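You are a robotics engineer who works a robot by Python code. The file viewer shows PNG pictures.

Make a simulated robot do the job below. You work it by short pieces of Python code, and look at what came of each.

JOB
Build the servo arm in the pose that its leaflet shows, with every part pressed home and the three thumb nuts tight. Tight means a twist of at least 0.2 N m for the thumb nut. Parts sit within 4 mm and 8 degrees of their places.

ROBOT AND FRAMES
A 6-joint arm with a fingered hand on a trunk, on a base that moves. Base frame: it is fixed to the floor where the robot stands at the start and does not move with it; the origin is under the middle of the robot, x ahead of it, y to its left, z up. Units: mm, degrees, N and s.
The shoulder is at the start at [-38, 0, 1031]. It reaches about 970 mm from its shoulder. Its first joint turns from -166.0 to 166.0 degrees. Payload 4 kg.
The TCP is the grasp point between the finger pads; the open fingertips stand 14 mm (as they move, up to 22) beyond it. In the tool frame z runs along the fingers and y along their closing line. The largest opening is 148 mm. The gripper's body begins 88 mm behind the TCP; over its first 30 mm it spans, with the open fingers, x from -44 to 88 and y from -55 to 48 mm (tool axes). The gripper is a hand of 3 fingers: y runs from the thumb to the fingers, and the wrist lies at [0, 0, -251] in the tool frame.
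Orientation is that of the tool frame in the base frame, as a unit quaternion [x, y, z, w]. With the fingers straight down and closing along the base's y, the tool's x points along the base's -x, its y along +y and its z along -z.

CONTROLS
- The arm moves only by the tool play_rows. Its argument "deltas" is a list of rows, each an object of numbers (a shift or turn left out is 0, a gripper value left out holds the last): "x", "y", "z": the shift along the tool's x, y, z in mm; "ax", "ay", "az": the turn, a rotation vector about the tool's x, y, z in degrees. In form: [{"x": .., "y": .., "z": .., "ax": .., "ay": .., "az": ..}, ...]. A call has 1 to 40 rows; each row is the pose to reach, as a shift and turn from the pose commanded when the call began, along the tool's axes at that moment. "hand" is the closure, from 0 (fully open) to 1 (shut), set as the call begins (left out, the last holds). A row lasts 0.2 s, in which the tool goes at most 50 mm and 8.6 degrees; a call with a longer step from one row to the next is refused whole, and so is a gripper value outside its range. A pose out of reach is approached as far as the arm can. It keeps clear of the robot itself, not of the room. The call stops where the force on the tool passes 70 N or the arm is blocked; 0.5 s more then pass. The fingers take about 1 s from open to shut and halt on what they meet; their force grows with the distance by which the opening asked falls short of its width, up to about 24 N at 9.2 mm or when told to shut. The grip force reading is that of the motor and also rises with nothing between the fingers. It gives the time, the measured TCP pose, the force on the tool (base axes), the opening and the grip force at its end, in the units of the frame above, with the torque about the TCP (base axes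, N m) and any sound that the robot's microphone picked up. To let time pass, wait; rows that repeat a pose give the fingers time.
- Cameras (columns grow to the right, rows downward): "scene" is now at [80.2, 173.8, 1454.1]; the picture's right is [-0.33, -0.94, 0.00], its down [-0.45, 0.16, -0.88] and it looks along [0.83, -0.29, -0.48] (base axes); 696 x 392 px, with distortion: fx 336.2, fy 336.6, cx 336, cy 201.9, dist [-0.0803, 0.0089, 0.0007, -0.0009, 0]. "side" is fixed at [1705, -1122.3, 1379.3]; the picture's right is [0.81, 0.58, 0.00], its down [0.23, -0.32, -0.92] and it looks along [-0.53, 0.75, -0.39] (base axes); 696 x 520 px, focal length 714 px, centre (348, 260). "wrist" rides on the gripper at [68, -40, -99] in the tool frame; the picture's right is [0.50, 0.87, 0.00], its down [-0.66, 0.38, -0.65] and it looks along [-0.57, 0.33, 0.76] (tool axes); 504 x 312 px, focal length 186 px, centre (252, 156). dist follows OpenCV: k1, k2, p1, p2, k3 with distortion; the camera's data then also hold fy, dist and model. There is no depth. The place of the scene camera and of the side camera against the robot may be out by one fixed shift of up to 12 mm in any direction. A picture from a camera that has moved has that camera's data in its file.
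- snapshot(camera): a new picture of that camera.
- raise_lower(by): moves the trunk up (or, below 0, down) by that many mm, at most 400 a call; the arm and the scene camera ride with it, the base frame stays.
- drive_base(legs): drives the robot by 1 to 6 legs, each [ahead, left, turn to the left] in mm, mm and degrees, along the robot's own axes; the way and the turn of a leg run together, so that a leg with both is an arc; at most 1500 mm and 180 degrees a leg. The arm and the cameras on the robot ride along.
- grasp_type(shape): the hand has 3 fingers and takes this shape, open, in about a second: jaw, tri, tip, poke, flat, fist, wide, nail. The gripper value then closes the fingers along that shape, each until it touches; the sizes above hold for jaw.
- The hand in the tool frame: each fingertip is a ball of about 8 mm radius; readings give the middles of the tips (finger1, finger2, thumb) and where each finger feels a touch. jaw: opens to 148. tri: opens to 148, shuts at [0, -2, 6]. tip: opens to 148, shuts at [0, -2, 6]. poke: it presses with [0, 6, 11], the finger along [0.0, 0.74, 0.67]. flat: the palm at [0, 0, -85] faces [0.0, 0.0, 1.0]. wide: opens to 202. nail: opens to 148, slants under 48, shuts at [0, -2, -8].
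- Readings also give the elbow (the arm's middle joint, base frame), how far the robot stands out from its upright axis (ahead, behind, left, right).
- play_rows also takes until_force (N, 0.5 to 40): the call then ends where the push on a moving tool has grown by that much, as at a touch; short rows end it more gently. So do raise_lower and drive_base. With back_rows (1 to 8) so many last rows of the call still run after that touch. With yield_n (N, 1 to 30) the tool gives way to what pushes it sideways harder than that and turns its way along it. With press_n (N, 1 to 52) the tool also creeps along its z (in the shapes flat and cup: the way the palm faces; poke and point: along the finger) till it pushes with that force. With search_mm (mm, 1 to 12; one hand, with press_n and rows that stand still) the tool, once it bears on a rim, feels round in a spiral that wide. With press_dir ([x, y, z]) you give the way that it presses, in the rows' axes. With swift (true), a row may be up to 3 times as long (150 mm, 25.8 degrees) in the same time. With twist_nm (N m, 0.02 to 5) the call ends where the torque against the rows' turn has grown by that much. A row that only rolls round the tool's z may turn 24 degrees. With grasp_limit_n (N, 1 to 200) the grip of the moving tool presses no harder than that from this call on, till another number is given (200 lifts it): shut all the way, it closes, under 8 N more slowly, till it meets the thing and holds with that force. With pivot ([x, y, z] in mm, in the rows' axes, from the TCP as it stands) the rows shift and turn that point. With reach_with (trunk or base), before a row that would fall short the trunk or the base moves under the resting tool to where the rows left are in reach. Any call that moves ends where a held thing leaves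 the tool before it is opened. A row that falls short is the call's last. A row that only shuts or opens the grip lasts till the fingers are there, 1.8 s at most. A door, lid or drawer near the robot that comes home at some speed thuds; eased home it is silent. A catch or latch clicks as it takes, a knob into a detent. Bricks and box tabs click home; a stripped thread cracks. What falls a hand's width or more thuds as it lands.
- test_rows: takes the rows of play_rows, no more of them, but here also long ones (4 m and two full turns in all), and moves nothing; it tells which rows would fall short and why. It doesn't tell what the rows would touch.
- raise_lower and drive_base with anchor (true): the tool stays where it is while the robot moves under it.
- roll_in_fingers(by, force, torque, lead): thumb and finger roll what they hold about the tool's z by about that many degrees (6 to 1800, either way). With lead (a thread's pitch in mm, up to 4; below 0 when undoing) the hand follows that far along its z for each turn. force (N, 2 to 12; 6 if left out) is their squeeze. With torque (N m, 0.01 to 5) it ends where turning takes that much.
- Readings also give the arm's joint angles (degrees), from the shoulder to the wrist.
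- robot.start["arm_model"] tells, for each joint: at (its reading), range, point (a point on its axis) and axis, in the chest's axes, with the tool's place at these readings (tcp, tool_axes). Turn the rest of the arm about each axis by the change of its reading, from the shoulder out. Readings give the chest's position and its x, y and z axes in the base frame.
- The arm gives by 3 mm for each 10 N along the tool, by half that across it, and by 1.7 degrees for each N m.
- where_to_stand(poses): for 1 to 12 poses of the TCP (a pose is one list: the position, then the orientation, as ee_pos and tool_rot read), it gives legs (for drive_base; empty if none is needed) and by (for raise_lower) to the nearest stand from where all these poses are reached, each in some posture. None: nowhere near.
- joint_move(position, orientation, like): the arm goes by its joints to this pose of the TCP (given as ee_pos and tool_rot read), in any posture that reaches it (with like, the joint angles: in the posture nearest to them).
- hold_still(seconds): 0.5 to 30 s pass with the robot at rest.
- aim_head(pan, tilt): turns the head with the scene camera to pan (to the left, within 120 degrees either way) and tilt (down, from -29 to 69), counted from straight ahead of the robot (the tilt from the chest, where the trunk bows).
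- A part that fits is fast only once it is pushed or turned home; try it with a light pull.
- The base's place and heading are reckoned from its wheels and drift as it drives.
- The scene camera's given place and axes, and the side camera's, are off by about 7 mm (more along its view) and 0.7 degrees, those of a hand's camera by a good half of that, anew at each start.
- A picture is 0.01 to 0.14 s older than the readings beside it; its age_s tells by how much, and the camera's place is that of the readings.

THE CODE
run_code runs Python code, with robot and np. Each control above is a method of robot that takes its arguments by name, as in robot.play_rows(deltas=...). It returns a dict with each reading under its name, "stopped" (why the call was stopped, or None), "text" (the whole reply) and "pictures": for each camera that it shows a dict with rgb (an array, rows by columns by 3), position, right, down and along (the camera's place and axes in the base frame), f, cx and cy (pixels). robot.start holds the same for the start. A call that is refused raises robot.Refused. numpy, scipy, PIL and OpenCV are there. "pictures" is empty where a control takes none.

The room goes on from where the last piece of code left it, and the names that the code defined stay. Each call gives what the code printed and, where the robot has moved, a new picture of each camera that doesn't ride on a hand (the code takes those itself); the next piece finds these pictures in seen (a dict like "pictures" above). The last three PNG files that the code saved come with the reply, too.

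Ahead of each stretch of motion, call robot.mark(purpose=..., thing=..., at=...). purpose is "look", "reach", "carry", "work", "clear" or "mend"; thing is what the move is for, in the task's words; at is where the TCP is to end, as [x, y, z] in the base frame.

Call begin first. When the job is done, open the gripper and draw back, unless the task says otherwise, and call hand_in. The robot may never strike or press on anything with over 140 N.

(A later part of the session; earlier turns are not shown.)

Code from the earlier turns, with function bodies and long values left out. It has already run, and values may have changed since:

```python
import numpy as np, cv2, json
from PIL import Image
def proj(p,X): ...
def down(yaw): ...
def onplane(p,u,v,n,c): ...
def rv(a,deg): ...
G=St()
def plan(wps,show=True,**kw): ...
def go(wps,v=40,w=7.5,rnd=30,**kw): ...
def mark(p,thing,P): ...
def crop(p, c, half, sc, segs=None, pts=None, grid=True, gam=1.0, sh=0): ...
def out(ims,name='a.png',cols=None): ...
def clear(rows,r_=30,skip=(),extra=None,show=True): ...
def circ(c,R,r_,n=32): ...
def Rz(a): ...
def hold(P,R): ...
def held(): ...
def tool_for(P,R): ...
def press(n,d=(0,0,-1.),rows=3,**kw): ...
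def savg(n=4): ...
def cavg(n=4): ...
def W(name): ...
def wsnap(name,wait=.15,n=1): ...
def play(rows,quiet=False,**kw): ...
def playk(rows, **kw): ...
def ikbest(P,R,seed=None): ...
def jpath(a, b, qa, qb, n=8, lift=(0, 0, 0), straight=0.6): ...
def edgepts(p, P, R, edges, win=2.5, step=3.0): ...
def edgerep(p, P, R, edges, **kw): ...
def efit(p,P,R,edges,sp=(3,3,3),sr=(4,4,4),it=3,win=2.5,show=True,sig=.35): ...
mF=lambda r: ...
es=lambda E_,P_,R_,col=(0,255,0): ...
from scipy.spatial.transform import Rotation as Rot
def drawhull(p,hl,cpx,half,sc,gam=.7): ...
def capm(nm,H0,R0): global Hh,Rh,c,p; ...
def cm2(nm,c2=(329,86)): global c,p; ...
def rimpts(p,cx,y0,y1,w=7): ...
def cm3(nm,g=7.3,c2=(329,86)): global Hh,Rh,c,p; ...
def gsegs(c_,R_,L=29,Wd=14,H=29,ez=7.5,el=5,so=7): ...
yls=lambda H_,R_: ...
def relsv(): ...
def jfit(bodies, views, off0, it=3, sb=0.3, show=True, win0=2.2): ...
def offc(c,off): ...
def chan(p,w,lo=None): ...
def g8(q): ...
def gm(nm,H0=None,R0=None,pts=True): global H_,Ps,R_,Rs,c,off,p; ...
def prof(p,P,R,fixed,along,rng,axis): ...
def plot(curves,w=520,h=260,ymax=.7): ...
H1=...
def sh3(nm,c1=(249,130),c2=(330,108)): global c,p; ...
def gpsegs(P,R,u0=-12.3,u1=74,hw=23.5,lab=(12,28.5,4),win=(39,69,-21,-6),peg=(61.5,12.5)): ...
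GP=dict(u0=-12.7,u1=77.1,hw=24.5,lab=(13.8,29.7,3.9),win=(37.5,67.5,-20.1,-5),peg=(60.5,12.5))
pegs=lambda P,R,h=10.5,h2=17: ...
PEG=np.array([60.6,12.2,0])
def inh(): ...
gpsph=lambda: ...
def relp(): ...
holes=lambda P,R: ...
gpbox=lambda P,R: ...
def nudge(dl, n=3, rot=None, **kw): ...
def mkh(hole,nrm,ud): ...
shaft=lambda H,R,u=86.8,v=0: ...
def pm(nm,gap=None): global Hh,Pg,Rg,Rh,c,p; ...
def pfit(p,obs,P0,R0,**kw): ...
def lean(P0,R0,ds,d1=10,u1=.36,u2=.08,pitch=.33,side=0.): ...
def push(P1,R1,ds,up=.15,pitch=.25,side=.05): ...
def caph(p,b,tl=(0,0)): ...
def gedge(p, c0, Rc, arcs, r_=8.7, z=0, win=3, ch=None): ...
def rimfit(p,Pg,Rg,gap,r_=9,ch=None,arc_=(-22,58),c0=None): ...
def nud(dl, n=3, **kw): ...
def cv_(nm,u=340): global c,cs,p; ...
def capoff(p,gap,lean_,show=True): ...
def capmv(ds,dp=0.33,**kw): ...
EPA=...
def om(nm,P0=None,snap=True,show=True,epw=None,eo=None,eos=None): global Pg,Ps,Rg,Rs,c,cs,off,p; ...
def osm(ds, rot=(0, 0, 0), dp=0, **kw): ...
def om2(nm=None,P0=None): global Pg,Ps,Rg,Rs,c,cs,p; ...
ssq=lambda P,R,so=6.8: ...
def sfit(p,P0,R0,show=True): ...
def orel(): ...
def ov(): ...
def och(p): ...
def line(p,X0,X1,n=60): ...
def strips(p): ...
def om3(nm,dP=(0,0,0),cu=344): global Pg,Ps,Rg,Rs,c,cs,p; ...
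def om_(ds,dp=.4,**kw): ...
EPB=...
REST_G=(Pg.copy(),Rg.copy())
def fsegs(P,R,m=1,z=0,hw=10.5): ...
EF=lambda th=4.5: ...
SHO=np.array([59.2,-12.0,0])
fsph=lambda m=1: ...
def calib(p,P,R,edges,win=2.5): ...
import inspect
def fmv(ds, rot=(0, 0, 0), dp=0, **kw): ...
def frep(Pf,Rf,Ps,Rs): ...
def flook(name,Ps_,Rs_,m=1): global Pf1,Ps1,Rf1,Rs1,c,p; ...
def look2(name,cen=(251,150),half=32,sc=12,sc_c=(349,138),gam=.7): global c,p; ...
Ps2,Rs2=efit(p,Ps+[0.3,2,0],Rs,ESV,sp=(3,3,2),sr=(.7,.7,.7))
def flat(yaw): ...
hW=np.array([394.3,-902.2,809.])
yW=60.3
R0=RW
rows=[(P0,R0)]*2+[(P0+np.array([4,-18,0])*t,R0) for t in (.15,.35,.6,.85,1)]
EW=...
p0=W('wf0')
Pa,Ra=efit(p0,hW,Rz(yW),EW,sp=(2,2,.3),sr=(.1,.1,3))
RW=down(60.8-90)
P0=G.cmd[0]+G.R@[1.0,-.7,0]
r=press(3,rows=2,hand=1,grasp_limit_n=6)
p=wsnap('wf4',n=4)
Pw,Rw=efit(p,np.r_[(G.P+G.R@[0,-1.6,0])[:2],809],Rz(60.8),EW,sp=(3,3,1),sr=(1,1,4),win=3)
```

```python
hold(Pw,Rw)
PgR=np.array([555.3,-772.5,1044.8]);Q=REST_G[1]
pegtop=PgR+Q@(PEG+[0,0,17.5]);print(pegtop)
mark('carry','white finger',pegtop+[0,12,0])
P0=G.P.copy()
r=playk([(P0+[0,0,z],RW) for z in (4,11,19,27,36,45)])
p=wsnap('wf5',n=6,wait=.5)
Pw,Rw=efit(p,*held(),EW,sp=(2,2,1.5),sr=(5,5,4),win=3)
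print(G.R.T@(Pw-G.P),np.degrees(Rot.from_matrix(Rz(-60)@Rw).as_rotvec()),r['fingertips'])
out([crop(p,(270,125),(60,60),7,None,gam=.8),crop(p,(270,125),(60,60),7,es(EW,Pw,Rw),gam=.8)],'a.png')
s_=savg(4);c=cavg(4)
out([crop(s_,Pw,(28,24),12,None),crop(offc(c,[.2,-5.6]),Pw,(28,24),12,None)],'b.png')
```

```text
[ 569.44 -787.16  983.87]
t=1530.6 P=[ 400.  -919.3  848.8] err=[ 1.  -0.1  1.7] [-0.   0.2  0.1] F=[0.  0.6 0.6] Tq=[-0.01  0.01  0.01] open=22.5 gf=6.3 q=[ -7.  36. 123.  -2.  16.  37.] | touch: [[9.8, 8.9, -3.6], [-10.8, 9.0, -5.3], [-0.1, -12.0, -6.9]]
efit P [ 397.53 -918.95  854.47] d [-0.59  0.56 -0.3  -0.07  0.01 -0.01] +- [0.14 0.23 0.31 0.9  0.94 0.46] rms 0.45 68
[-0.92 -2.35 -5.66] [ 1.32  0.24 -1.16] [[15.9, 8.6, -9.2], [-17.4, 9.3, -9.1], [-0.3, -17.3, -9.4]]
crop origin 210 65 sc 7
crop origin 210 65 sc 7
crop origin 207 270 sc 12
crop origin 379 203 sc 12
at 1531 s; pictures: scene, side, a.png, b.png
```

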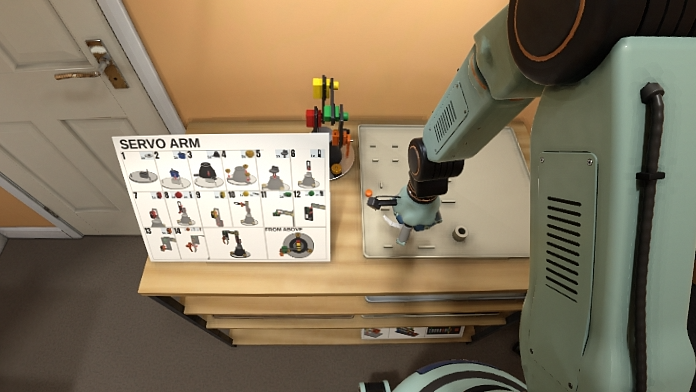

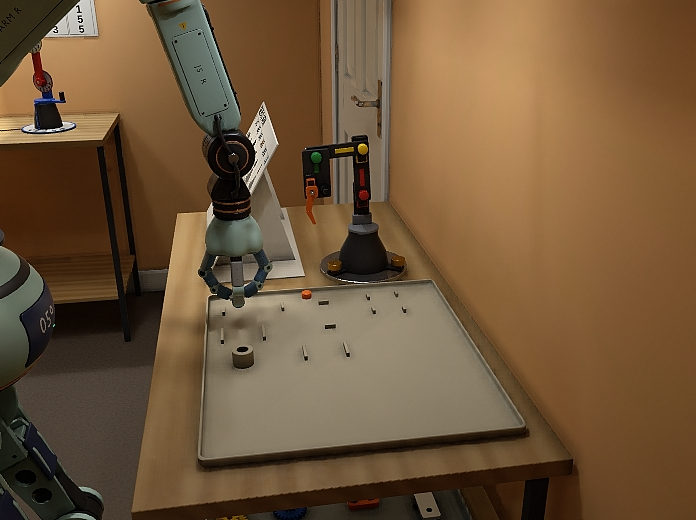

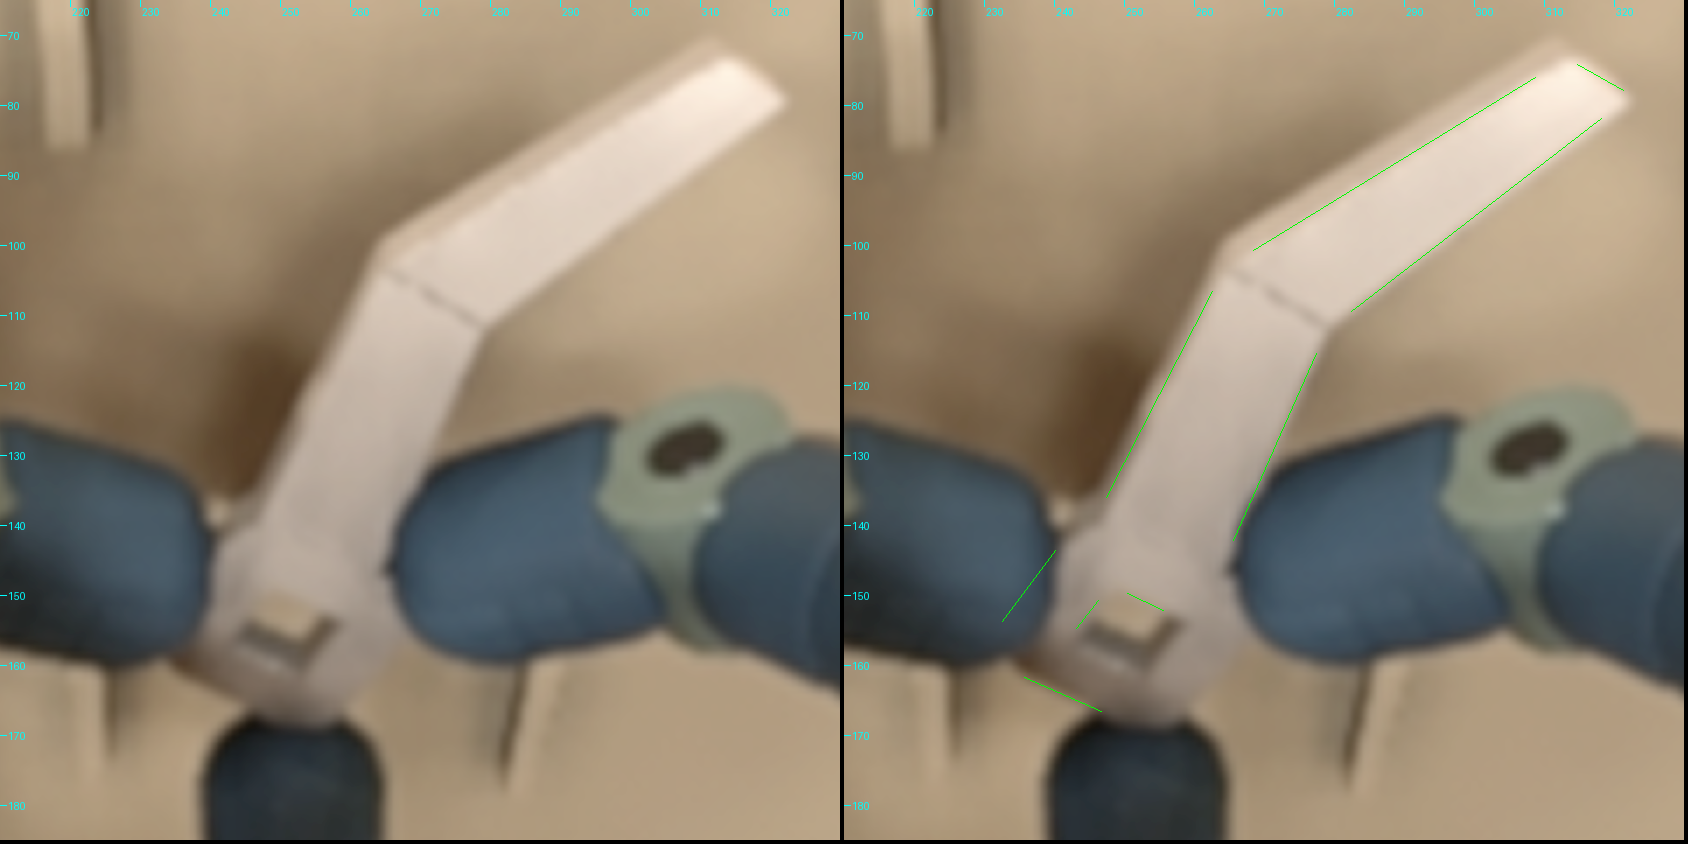

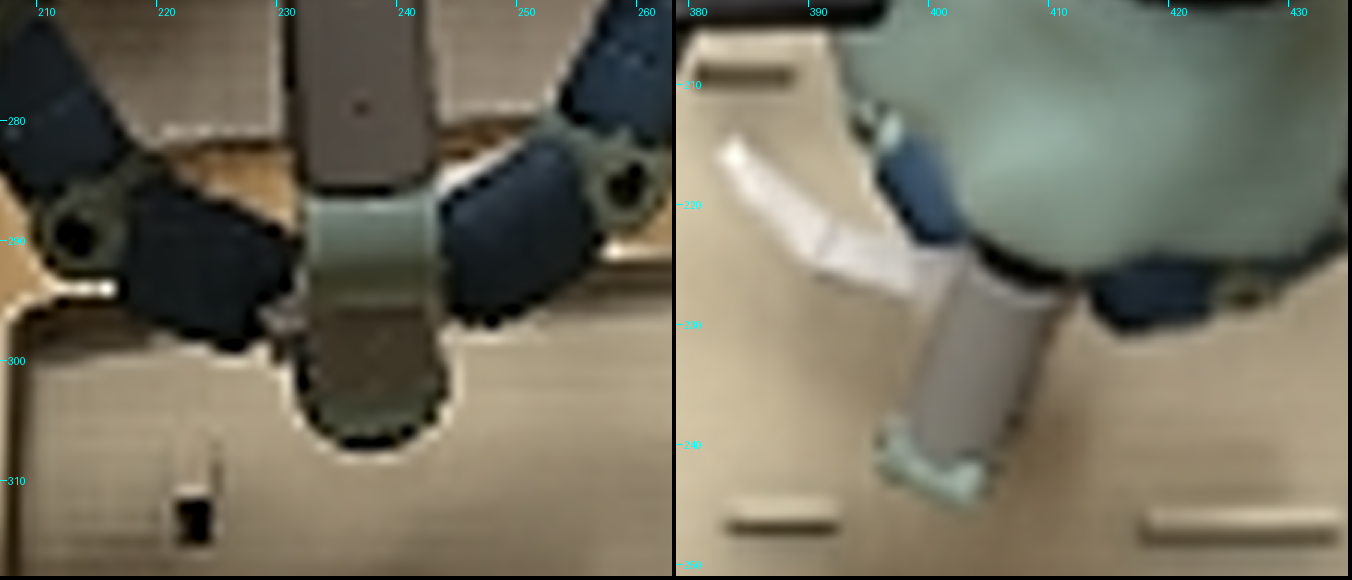

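```python
hold(Pw,Rw)
Rq=Rs2.copy()
b2=tool_for(pegtop+Rq[:,2]*28,Rq);b=(b2[0]+Rq[:,2]*35,b2[1])
a=(G.cmd[0]+[5,0,25],G.cmd[1])
qa=ikbest(*a);qb=ikbest(*b,seed=np.r_[G.q[:6],120]);print(qa.round(),qb.round(),b2[0].round(1))
wps=[a]+jpath(a,b,qa,qb,n=8,lift=(0,-20,20))+[b2]
rows,e=plan(wps,v=35,w=7.5,rnd=25);print(len(rows),e);clear(rows,22,extra=fsph(-1));
```

```text
[ -7.  33.   0. 123.  -2.  19.  37.] [ 12.  67.   0.  76.  80.  99. 117.] [ 566.7 -809.5  982.3]
n 25 maxerr 0.01 qmin [-7. 34. 77. -2. 18. 37.] qmax [ 12.  66. 123.  82.  97. 117.] end [  9.  66.  78.  82.  97. 116.] maxstep [2. 2. 3. 6. 5. 4.]
25 0.0077569565406158
n 25 maxerr 0.01 qmin [-7. 34. 77. -2. 18. 37.] qmax [ 12.  66. 123.  82.  97. 117.] end [  9.  66.  78.  82.  97. 116.] maxstep [2. 2. 3. 6. 5. 4.]
{'table': (58.5, 0, 44), 'peg': (19.6, 24, 39), 'gsv': (38.1, 24, 17), 'gpl': (37.0, 24, 39), 'gcap': (38.5, 24, 17), 'osv2': (27.6, 24, 20), 'opin': (17.3, 24, 20)}
at 1531 s; pictures: none, as the robot has not moved
```

```python
r=go(wps,v=35,w=7.5,rnd=25)
p=wsnap('wf6',n=6,wait=.5);c=cavg(4)
Pw,Rw=held()
Po=PgR+Rq@(SHO+[0,0,17.4])
sg=es(EW,Pw,Rw)+[(s,(255,255,0)) for s in fsegs(Po,Rq)]+[(s,(0,255,255)) for s in pegs(PgR,Rq,11,17.5)]
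Image.fromarray(cv2.resize(p['rgb'],None,fx=2.5,fy=2.5,interpolation=cv2.INTER_CUBIC)).save('b.png')
out([crop(p,(265,125),(60,60),7,None,gam=.6),crop(p,(265,125),(60,60),7,sg,gam=.6)],'a.png')
c2=offc(c,[0.2,-5.6])
out([crop(c2,(355,135),(35,30),11,None),crop(c2,(355,135),(35,30),11,sg+fsegs(Pw,Rw,m=-1,z=-6))],'c.png')
```

```text
t=1536.0 P=[ 567.5 -809.3  983.2] err=[0.7 0.2 0.9] [-0.   0.3  0.1] F=[-0.5  0.4  0.1] Tq=[ 0.01 -0.03  0.01] open=21.9 gf=5.6 q=[  9.  66.  78.  82.  97. 117.] | touch: [[9.9, 9.8, -3.1], [-10.5, 8.1, -3.7], [-0.3, -13.3, -4.7]]
crop origin 205 65 sc 7
crop origin 205 65 sc 7
crop origin 320 105 sc 11
crop origin 320 105 sc 11
at 1536 s; pictures: scene, side, b.png, a.png, c.png
```

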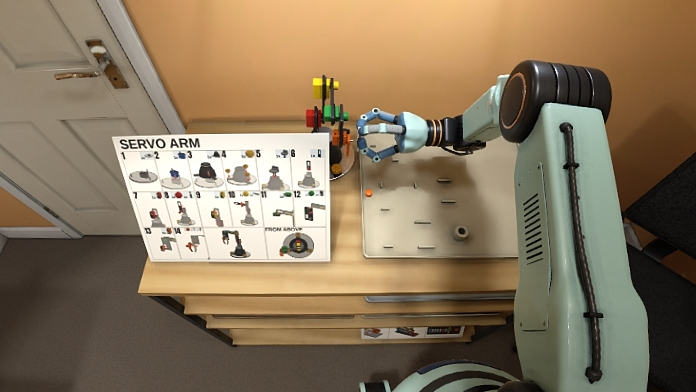

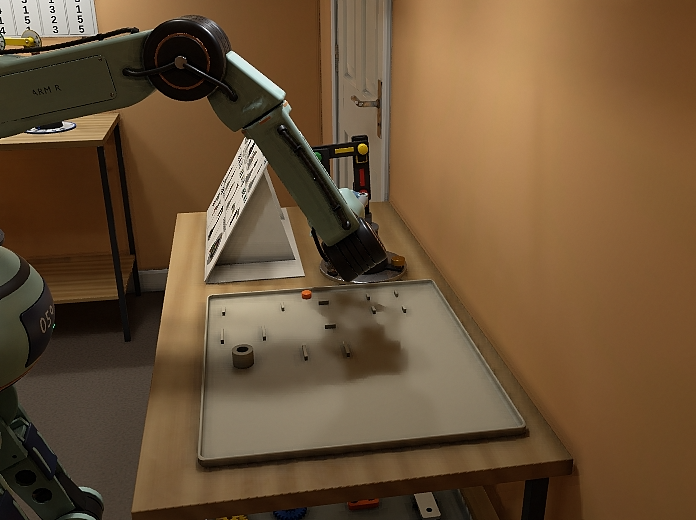

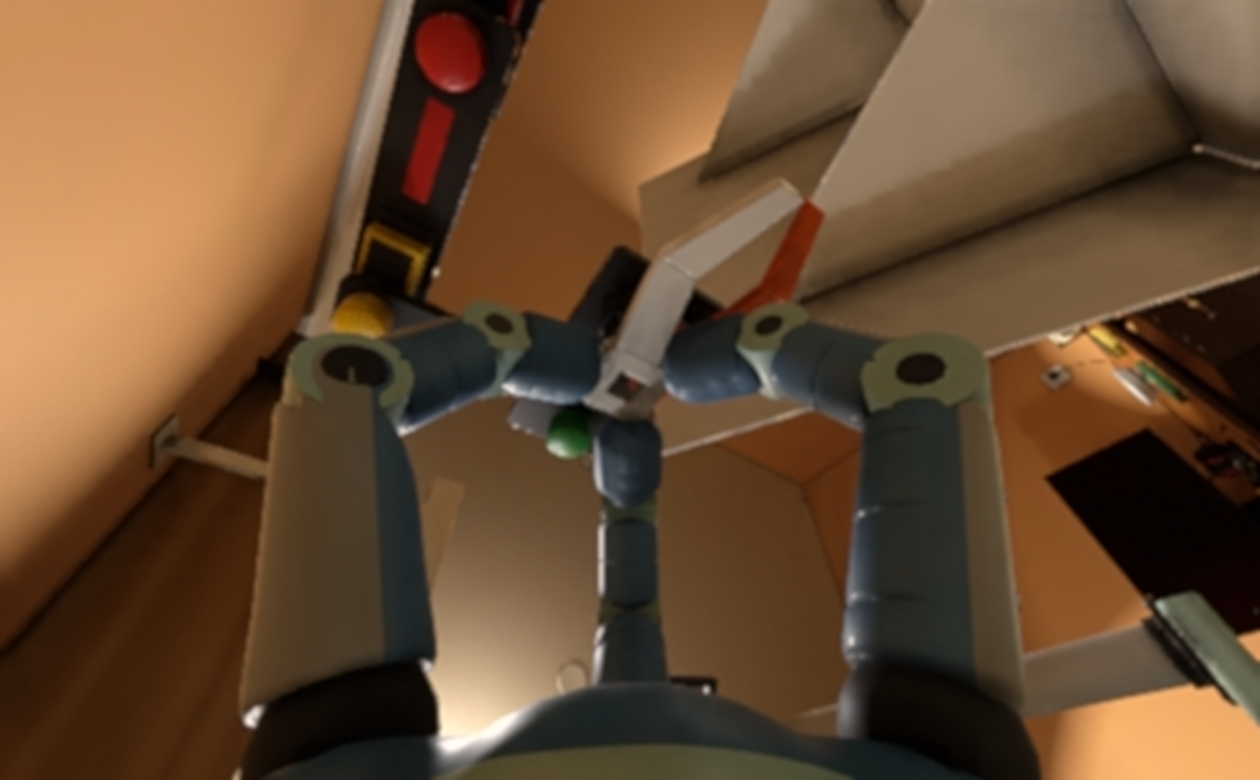

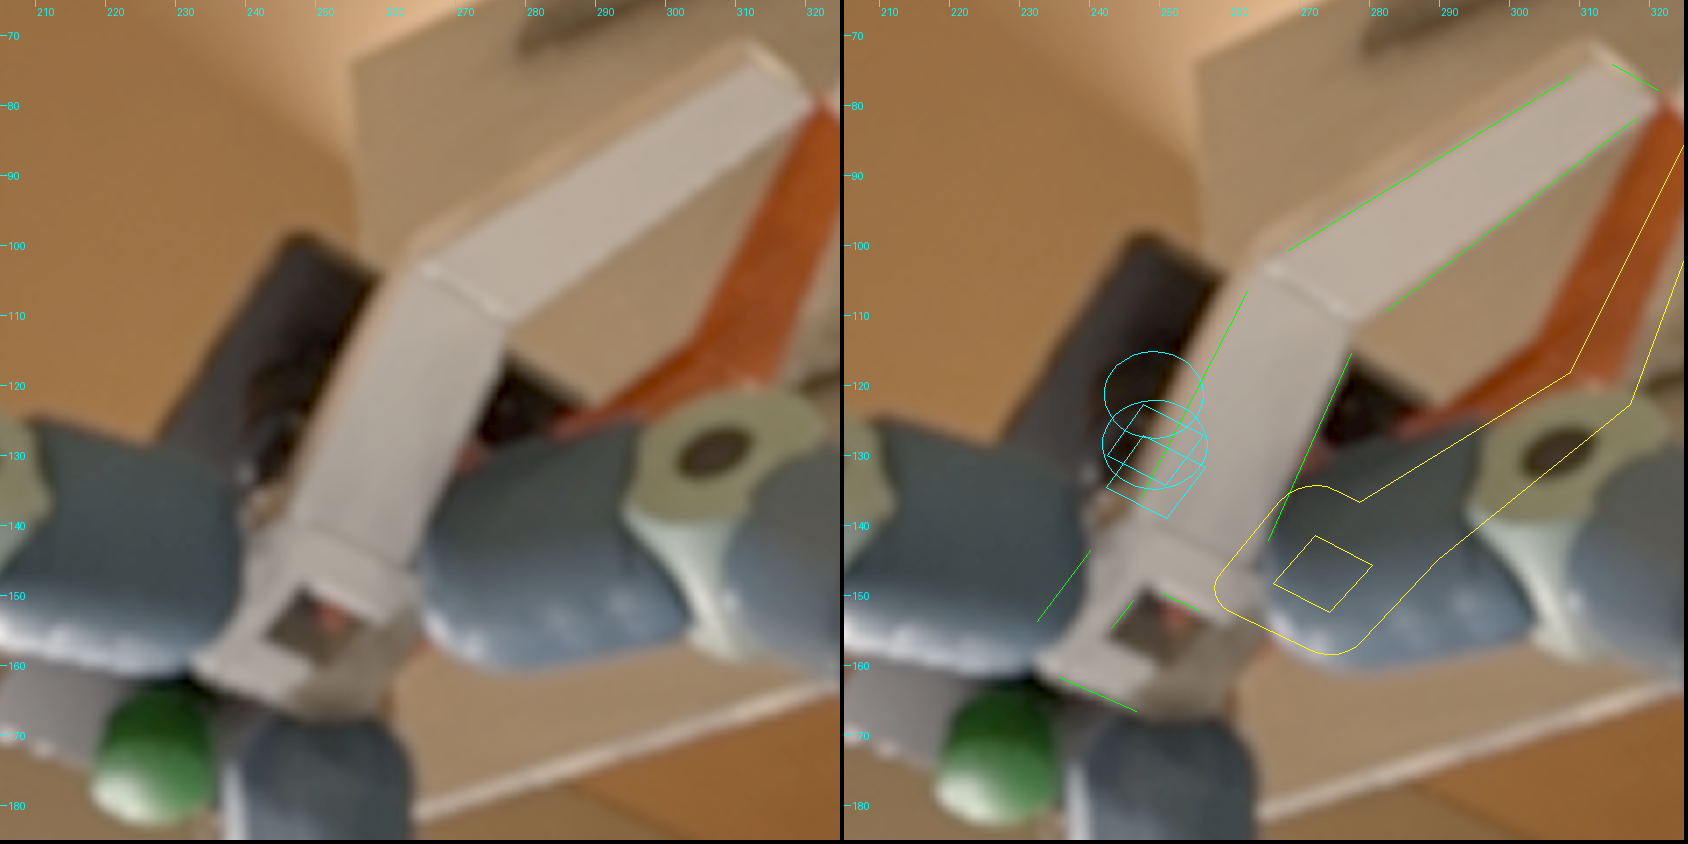

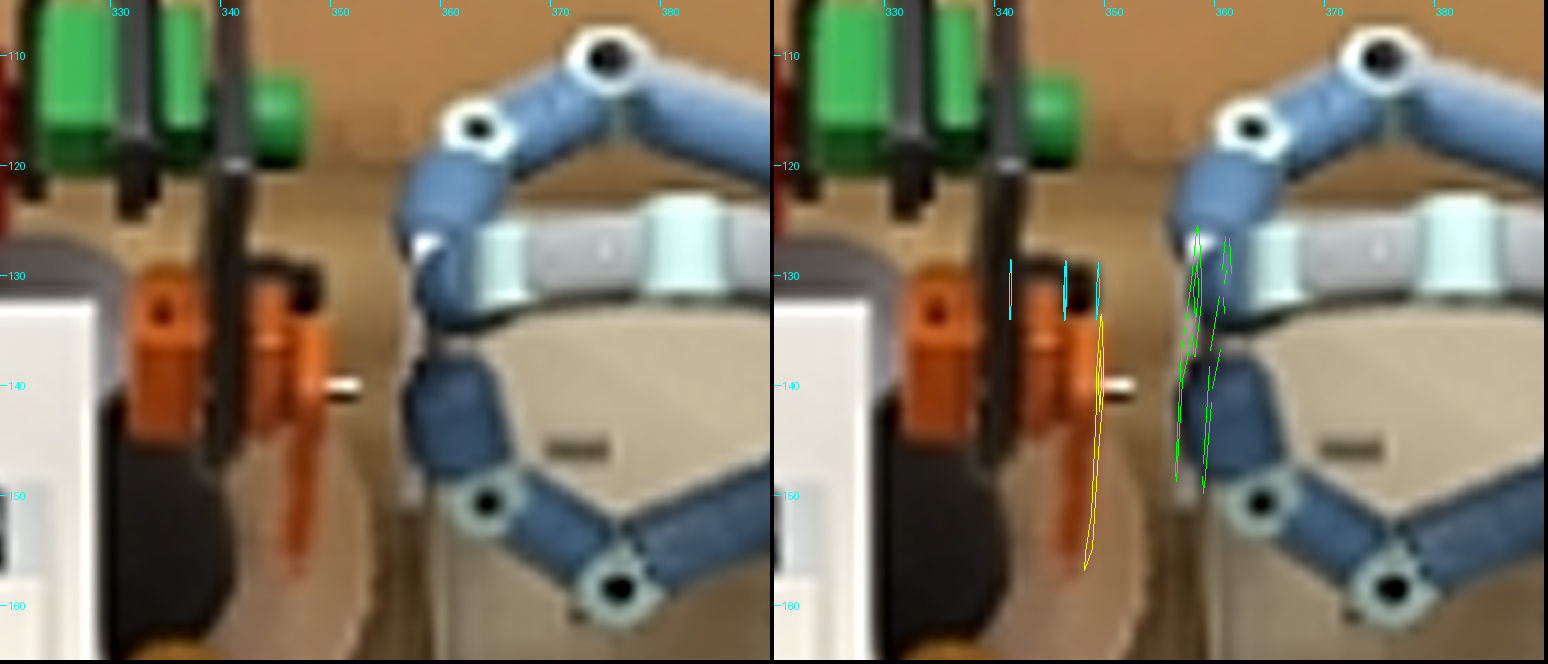

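```python
print(GP);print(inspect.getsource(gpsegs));print(EPB);print(EPA);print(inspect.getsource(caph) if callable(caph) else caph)
p=wsnap('wf6',n=12,wait=.1)
def stretch(a,lo,hi,g=.8):
    return (255*np.clip((a.astype(float)-lo)/(hi-lo),0,1)**g).astype('u1')
def cropS(p,cen,half,sc,sg=None,lo=0,hi=90,g=.8):
    q=dict(p);q['rgb']=stretch(p['rgb'],lo,hi,g);return crop(q,cen,half,sc,sg)
sg=gpsegs(PgR,Rq,**GP)+[(s,(0,255,255)) for s in pegs(PgR,Rq,11,17.5)]
out([cropS(p,(250,120),28,14),cropS(p,(250,120),28,14,sg)],'a.png')
```

```text
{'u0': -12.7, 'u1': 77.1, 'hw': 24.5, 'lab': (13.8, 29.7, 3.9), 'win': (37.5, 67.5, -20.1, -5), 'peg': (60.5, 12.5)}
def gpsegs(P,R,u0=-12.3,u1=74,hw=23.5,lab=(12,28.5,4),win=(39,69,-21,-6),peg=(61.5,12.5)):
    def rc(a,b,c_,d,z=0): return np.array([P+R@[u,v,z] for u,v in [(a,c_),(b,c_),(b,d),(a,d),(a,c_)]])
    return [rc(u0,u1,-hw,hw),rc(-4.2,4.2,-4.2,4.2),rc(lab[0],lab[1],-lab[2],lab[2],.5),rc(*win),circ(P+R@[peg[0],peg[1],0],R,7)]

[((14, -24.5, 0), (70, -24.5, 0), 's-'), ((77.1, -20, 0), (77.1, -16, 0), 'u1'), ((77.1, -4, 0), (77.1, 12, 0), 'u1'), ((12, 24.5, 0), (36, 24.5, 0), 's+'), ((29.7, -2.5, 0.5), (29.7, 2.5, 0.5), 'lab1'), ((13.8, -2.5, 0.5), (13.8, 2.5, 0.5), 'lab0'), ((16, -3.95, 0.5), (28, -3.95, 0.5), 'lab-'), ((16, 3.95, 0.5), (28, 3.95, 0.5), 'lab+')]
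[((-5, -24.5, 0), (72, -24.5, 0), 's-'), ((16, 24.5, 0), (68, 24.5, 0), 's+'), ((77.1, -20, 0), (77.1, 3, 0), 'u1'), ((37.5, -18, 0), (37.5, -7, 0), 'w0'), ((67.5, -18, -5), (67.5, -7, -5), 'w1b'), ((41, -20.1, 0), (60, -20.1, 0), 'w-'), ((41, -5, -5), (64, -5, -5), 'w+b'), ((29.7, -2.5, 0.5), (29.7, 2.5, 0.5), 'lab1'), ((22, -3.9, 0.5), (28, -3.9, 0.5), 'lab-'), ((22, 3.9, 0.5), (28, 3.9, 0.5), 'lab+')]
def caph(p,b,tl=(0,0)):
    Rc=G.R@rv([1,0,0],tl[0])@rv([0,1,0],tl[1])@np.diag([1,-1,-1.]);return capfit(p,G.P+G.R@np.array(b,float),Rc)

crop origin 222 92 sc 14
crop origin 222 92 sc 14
at 1536 s; pictures: a.png
```

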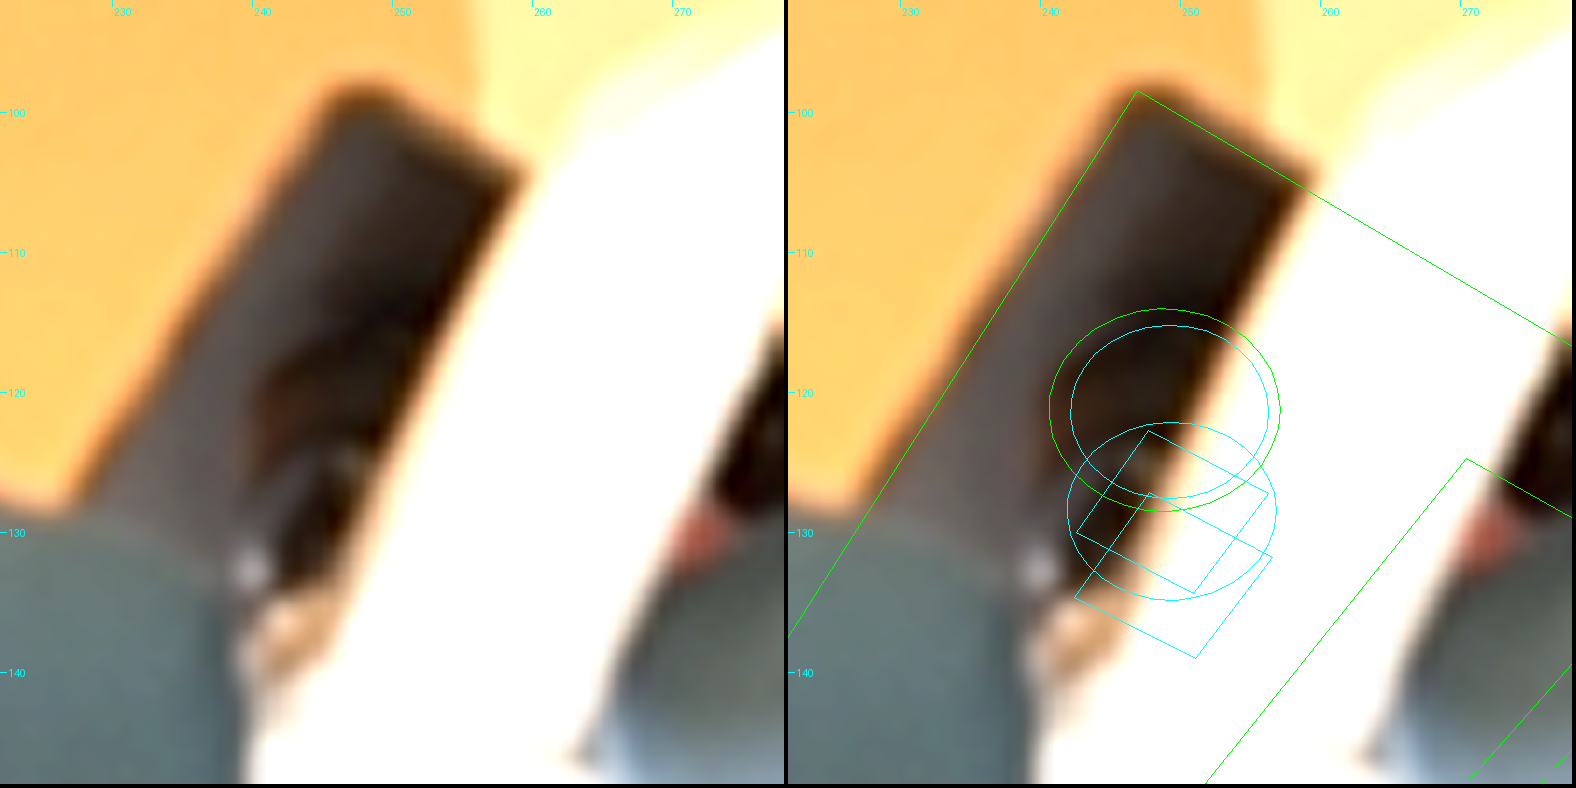

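```python
p=wsnap('wf6',n=24,wait=.1)
EWH=[((14.5,-2.8,0),(33.5,2.4,0),'i1'),((38,2.3,0),(57,-2.8,0),'i2'),((38,12.0,0),(59,2.65,0),'o2'),((38,12.0,-6),(59,2.65,-6),'o2b'),((14,9.7,-6),(33.5,12.65,-6),'o1b'),
     ((-10.2,1,0),(-10.2,6,0),'top'),((4.1,-2,0),(4.1,2.5,0),'h1'),((-2.5,4.1,0),(2.5,4.1,0),'h+'),((-4.1,-1,0),(-4.1,2.5,0),'h0'),((35.75,4.5,0),(35.75,11,0),'knee')]
EWH=EWH[:-1]
Pw,Rw=efit(p,*held(),EWH,sp=(2,2,2),sr=(5,5,4),win=2)
print(G.R.T@(Pw-G.P),np.degrees(Rot.from_matrix(Rq.T@Rw).as_rotvec()))
edgerep(p,Pw,Rw,EWH,win=1.2)
def sq(P,R,z,h=4.1): return np.array([P+R@[a*h,b*h,z] for a,b in ((1,1),(1,-1),(-1,-1),(-1,1),(1,1))])
out([cropS(p,(245,126),16,24,lo=5,hi=70,g=.7),crop(p,(251,154),16,24,None),cropS(p,(245,126),16,24,[(s,(0,255,255)) for s in pegs(PgR+Rq@[-.7,1.1,0],Rq,11,17.5)],lo=5,hi=70,g=.7),crop(p,(251,154),16,24,[sq(Pw,Rw,0),(sq(Pw,Rw,-6),(255,0,0))])],'a.png',cols=2)
out([crop(p,(280,115),(55,50),8,es(EWH,Pw,Rw))],'b.png')
```

```text
efit P [ 568.98 -812.1   986.18] d [-0.8   2.86  1.96  1.93  0.71  0.93] +- [0.22 0.36 0.23 0.99 0.55 0.9 ] rms 0.24 72
[-2.89 -1.72 -2.77] [-0.95  1.93 -1.02]
i1 -0.07(1.58,10) | i2 -0.31(1.81,13) | o2 7.27(2.87,15) | o2b 7.44(2.92,15) | o1b 11.05(1.07,10) | top -10.29(0.11,3) | h1 4.18(0.04,3) | h+ 3.88(0.03,3) | h0 -4.14(0.04,2)
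crop origin 229 110 sc 24
crop origin 235 138 sc 24
crop origin 229 110 sc 24
crop origin 235 138 sc 24
crop origin 225 65 sc 8
at 1536 s; pictures: a.png, b.png
```

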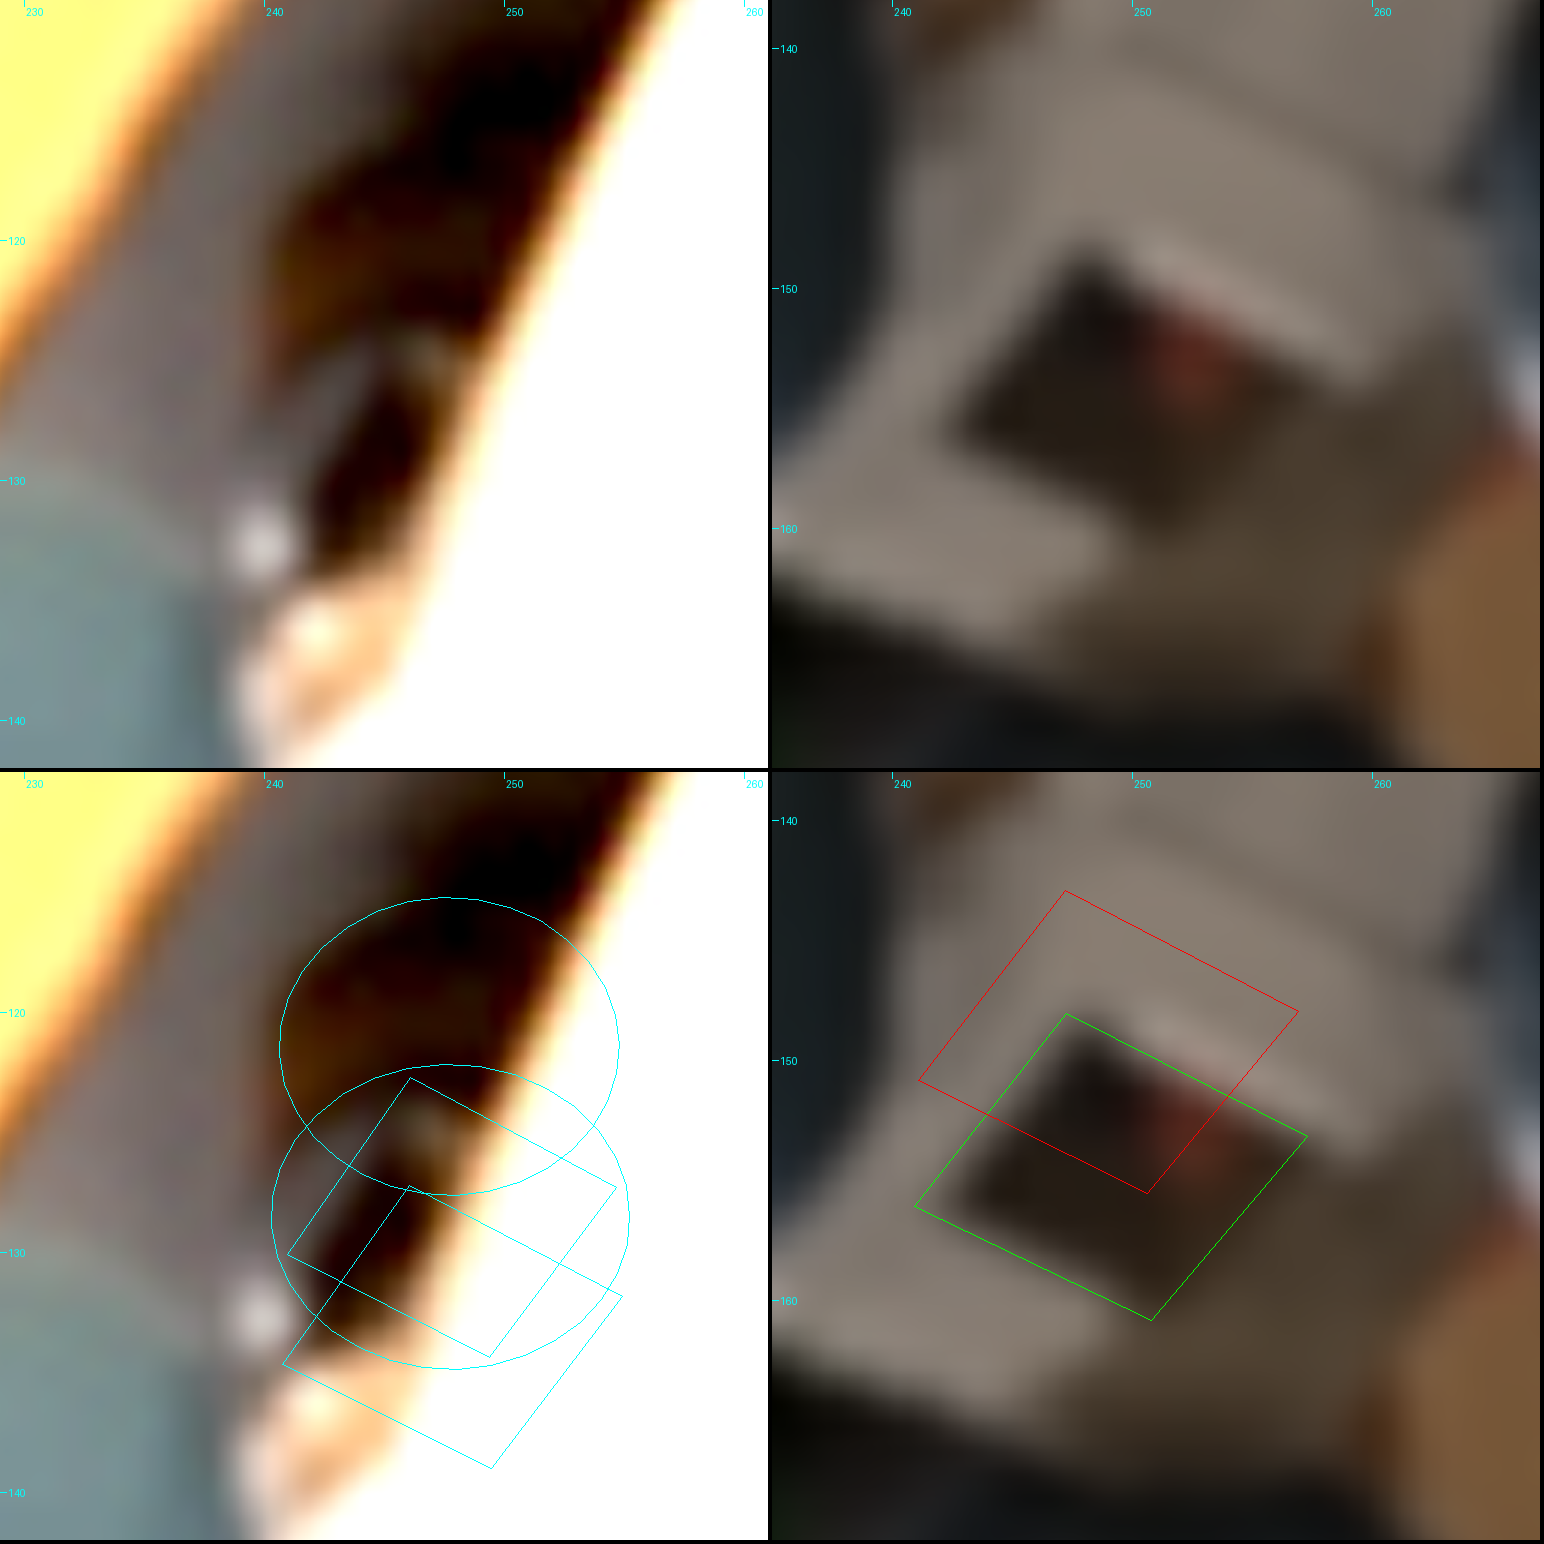

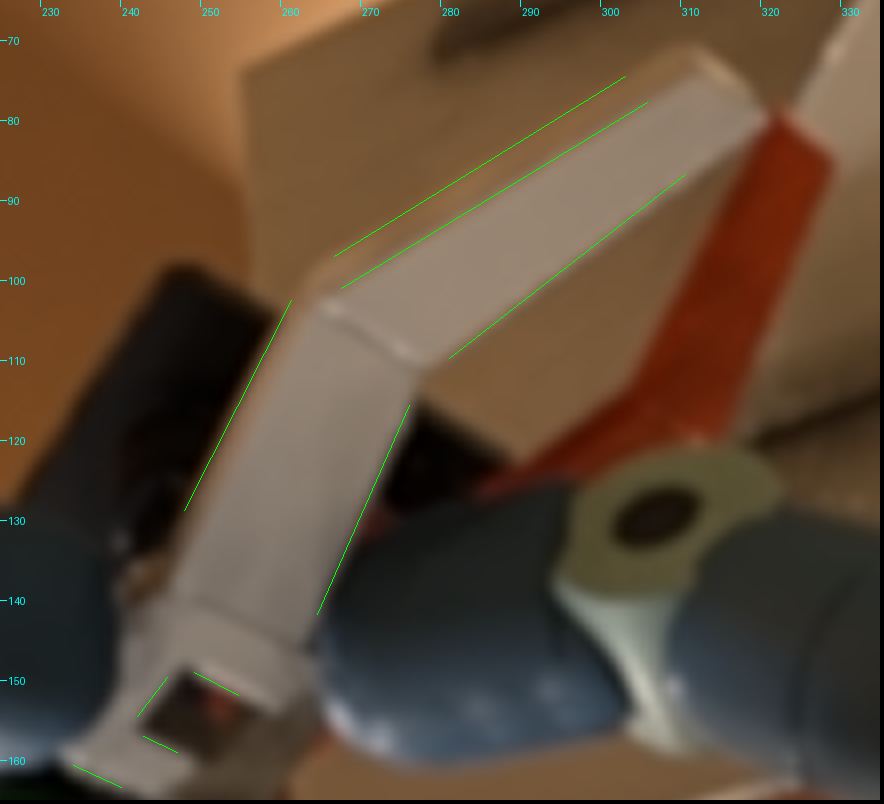

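```python
c=cavg(12);c2=offc(c,[0.2,-5.6])
print(c['position'],proj(c2,[pegtop,pegtop+Rq[:,2]*10,pegtop+Rq[:,0]*10,pegtop+Rq[:,1]*10]).round(2))
Ph,Rh=held();print(Rq.T@(Ph-pegtop),Rq.T@(Pw-pegtop),G.P,G.cmd[0])
tips=np.array(c['tips']);TP=G.P+tips@G.R.T
def ball(cam,X,r):
    d=X-cam['position'];d/=np.linalg.norm(d);a=np.cross(d,[0,0,1.]);a/=np.linalg.norm(a);b=np.cross(d,a);t=np.linspace(0,2*np.pi,33)
    return X+r*(np.cos(t)[:,None]*a+np.sin(t)[:,None]*b)
sg=[(ball(c2,X,9),(255,0,255)) for X in TP]+[(s,(0,255,255)) for s in pegs(PgR,Rq,11,17.5)]+fsegs(Pw,Rw,m=-1,z=-6)+fsegs(Pw,Rw,m=-1)
out([crop(c2,(353,135),(18,22),20,None,gam=.8),crop(c2,(353,135),(18,22),20,sg,gam=.8)],'a.png')
```

```text
[  57.72 -752.11 1536.4 ] [[348.53 131.88]
 [353.05 131.94]
 [348.31 134.8 ]
 [348.44 128.39]]
[-0.81  0.79 27.78] [-2.76  0.03 24.89] [ 567.47 -809.3   983.2 ] [ 567.1  -809.39  982.77]
crop origin 335 113 sc 20
crop origin 335 113 sc 20
at 1536 s; pictures: a.png
```

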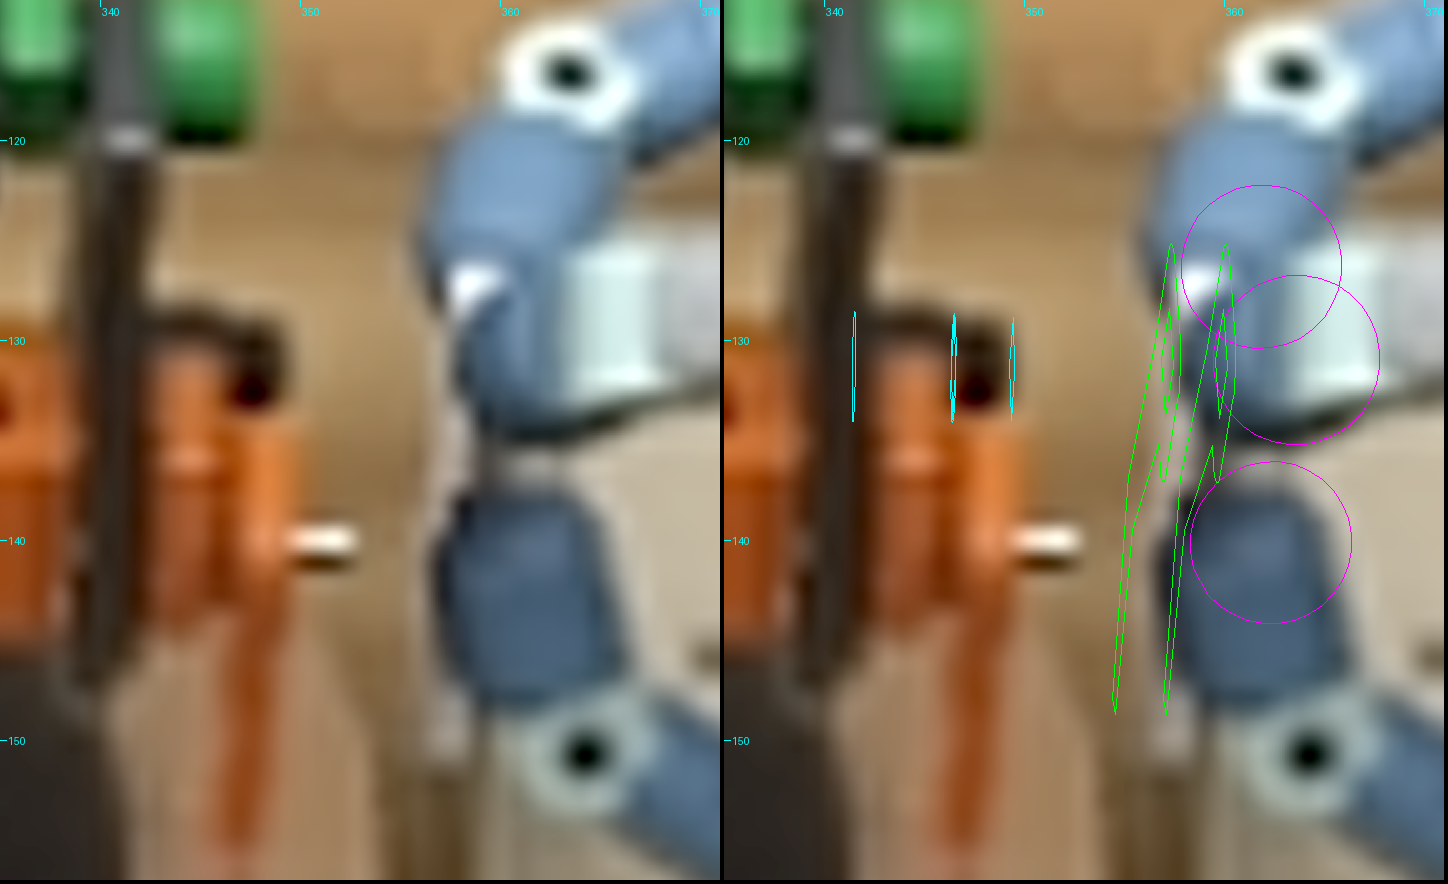

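```python
def lat(p,uvH,uvP,zf,gap):
    n=p['R'][:,2];H=onplane(p,uvH[0],uvH[1],n,n@p['P']+zf);Hb=H-Rq[:,2]*6
    X=onplane(p,uvP[0],uvP[1],Rq[:,2],Rq[:,2]@Hb-gap);d=Rq.T@(Hb-X)
    return d,p['R'].T@(H-p['P'])
for zf in (-3.5,-4.5,-5.5):
    for gap in (16.5,17.5,18.5):
        d,h=lat(p,(249.3,154.5),(247.8,133.9),zf,gap);print(zf,gap,d.round(2),h.round(2),'scene dv',round(.29*d[0]-.35*d[1],2))
pt2=PgR+Rq@(PEG+[0,0,17.5]);print(Rq.T@(Pw-pt2),np.degrees(Rot.from_matrix(Rq.T@Q).as_rotvec()))
print(np.degrees(Rot.from_matrix(Rq.T@G.R@np.diag([1,-1,-1.])).as_rotvec()))
```

```text
-3.5 16.5 [-0.88 -1.63 16.5 ] [-2.17 -1.97 -3.5 ] scene dv 0.31
-3.5 17.5 [-0.3  -1.26 17.5 ] [-2.17 -1.97 -3.5 ] scene dv 0.36
-3.5 18.5 [ 0.28 -0.9  18.5 ] [-2.17 -1.97 -3.5 ] scene dv 0.4
-4.5 16.5 [-0.73 -1.53 16.5 ] [-1.44 -2.38 -4.5 ] scene dv 0.32
-4.5 17.5 [-0.15 -1.16 17.5 ] [-1.44 -2.38 -4.5 ] scene dv 0.36
-4.5 18.5 [ 0.43 -0.8  18.5 ] [-1.44 -2.38 -4.5 ] scene dv 0.41
-5.5 16.5 [-0.59 -1.43 16.5 ] [-0.7 -2.8 -5.5] scene dv 0.33
-5.5 17.5 [-0.01 -1.06 17.5 ] [-0.7 -2.8 -5.5] scene dv 0.37
-5.5 18.5 [ 0.57 -0.7  18.5 ] [-0.7 -2.8 -5.5] scene dv 0.41
[-2.1  -0.67 22.95] [ 0.07  1.84 -0.64]
[-1.26 -0.11  1.76]
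at 1536 s; pictures: none, as the robot has not moved
```

```python
n_=p['R'][:,2];H=onplane(p,249.3,154.5,n_,n_@p['P']-4.5)
Xp=onplane(p,247.8,133.9,Rq[:,2],Rq[:,2]@H-23.5)
EPP=[((-8,12.3,-22.5),(12,12.3,-22.5),'rb'),((16.5,2,-22.5),(16.5,9,-22.5),'bb'),((16.5,-16,-22.5),(16.5,-22,-22.5),'bb2'),
     ((37,-26.2,-6),(55,-21.3,-6),'oi'),((40,-35.3,0),(58,-27.3,0),'oo')]
def recal(p,P,R,E,win=3):
    o=[]
    for m0,m1,tag in E:
        m0=np.array(m0,float);m1=np.array(m1,float);U=edgepts(p,P,R,[(m0,m1,tag)],win=win,step=1.5)
        X=np.array([R.T@(onplane(p,u[0],u[1],R[:,2],R[:,2]@P+m0[2])-P) for k,u,g in U]);d=(m1-m0)/np.linalg.norm(m1-m0);nn=np.array([-d[1],d[0],0])
        off=np.median((X-m0)@nn);print(tag,round(off,2),((X-m0)@nn).std().round(2),len(X),end=' | ');o.append((tuple(m0+nn*off),tuple(m1+nn*off),tag))
    print();return o
EPP=recal(p,Xp,Rq,EPP)
Rw_=Rq@rv([0,0,1],-1.0);EWH2=recal(p,H,Rw_,EWH,win=2)
out([crop(p,(280,115),(55,50),8,es(EPP,Xp,Rq,(0,255,255))+es(EWH2,H,Rw_),gam=.7)],'b.png')
hold(H,Rw_)
r=fmv([(.2*min(1,2*t),1.2*min(1,2*t),-14.5*t) for t in (.2,.45,.7,.9,1,1,1)],rot=(0,0,1))
print(mF(r))
def wlook(name,gap,Xg):
    global p,c,H1,X1,Rw1
    p=wsnap(name,n=10);c=cavg(8)
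    H1,Rw1=efit(p,*held(),EWH2,sp=(1,1,1),sr=(1,1,2),win=2)
    n_=p['R'][:,2];uv=proj(p,H1)[0];H1=onplane(p,uv[0],uv[1],n_,n_@p['P']-4.5)
    X0=H1-Rq[:,2]*(6+gap)+Rq@np.r_[Xg,0]
    X1,R1=efit(p,X0,Rq,EPP,sp=(3,.3,3),sr=(1,1,1),win=3)
    print('hole back vs peg top',(Rq.T@(H1-Rq[:,2]*6-X1)).round(2),'rot',np.degrees(Rot.from_matrix(R1.T@Rw1).as_rotvec()).round(1),'hole px',uv.round(2))
    sg=es(EPP,X1,R1,(0,255,255))+es(EWH2,H1,Rw1)+[(sq(X1,R1,0,3.9),(0,255,255)),(circ(X1-R1[:,2]*17.5,R1,6.5),(0,255,255)),(sq(H1,Rw1,-6),(255,0,0))]
    out([crop(p,(275,125),(50,45),8,sg,gam=.6),crop(c,(350,137),(18,22),16,None,gam=.8)],'a.png')
wlook('wf7',3,(0,0))
```

```text
rb -0.51 0.11 15 | bb -0.7 0.11 6 | bb2 0.7 0.52 4 | oi -0.69 0.78 17 | oo 1.14 0.11 20 | 
i1 0.62 0.07 20 | i2 0.54 0.15 26 | o2 0.25 0.09 32 | o2b 0.06 0.06 30 | o1b -0.03 0.14 18 | top 0.27 0.11 5 | h1 0.08 0.03 5 | h+ -0.29 0.04 5 | h0 0.26 0.0 4 | 
crop origin 225 65 sc 8
t=1537.5 P=[ 569.2 -795.4  982.8] err=[ 0.6 -0.5 -0.5] [-0.1  0.2  0.1] F=[ 0.1 -0.   0. ] Tq=[-0.   -0.01  0.03] open=22.4 gf=5.4 q=[  8.  66.  78.  83.  96. 116.] | touch: [[10.0, 9.5, -3.6], [-11.4, 8.0, -3.9], [-0.7, -13.9, -4.3]]
[0. 0. 0.]
efit P [ 571.48 -800.12  984.18] d [ 0.04 -0.23 -0.21  0.2  -0.44  0.88] +- [0.18 0.3  0.19 0.63 0.36 0.73] rms 0.19 73
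efit P [ 571.67 -790.76  984.25] d [ 0.18  0.12 -0.26  0.42  0.05  0.07] +- [0.31 0.3  0.32 0.76 0.41 0.84] rms 0.16 35
hole back vs peg top [-0.27 -0.16  3.12] rot [-0.8 -0.2  0.4] hole px [249.42 154.51]
crop origin 225 80 sc 8
crop origin 332 115 sc 16
at 1538 s; pictures: scene, side, b.png, a.png
```

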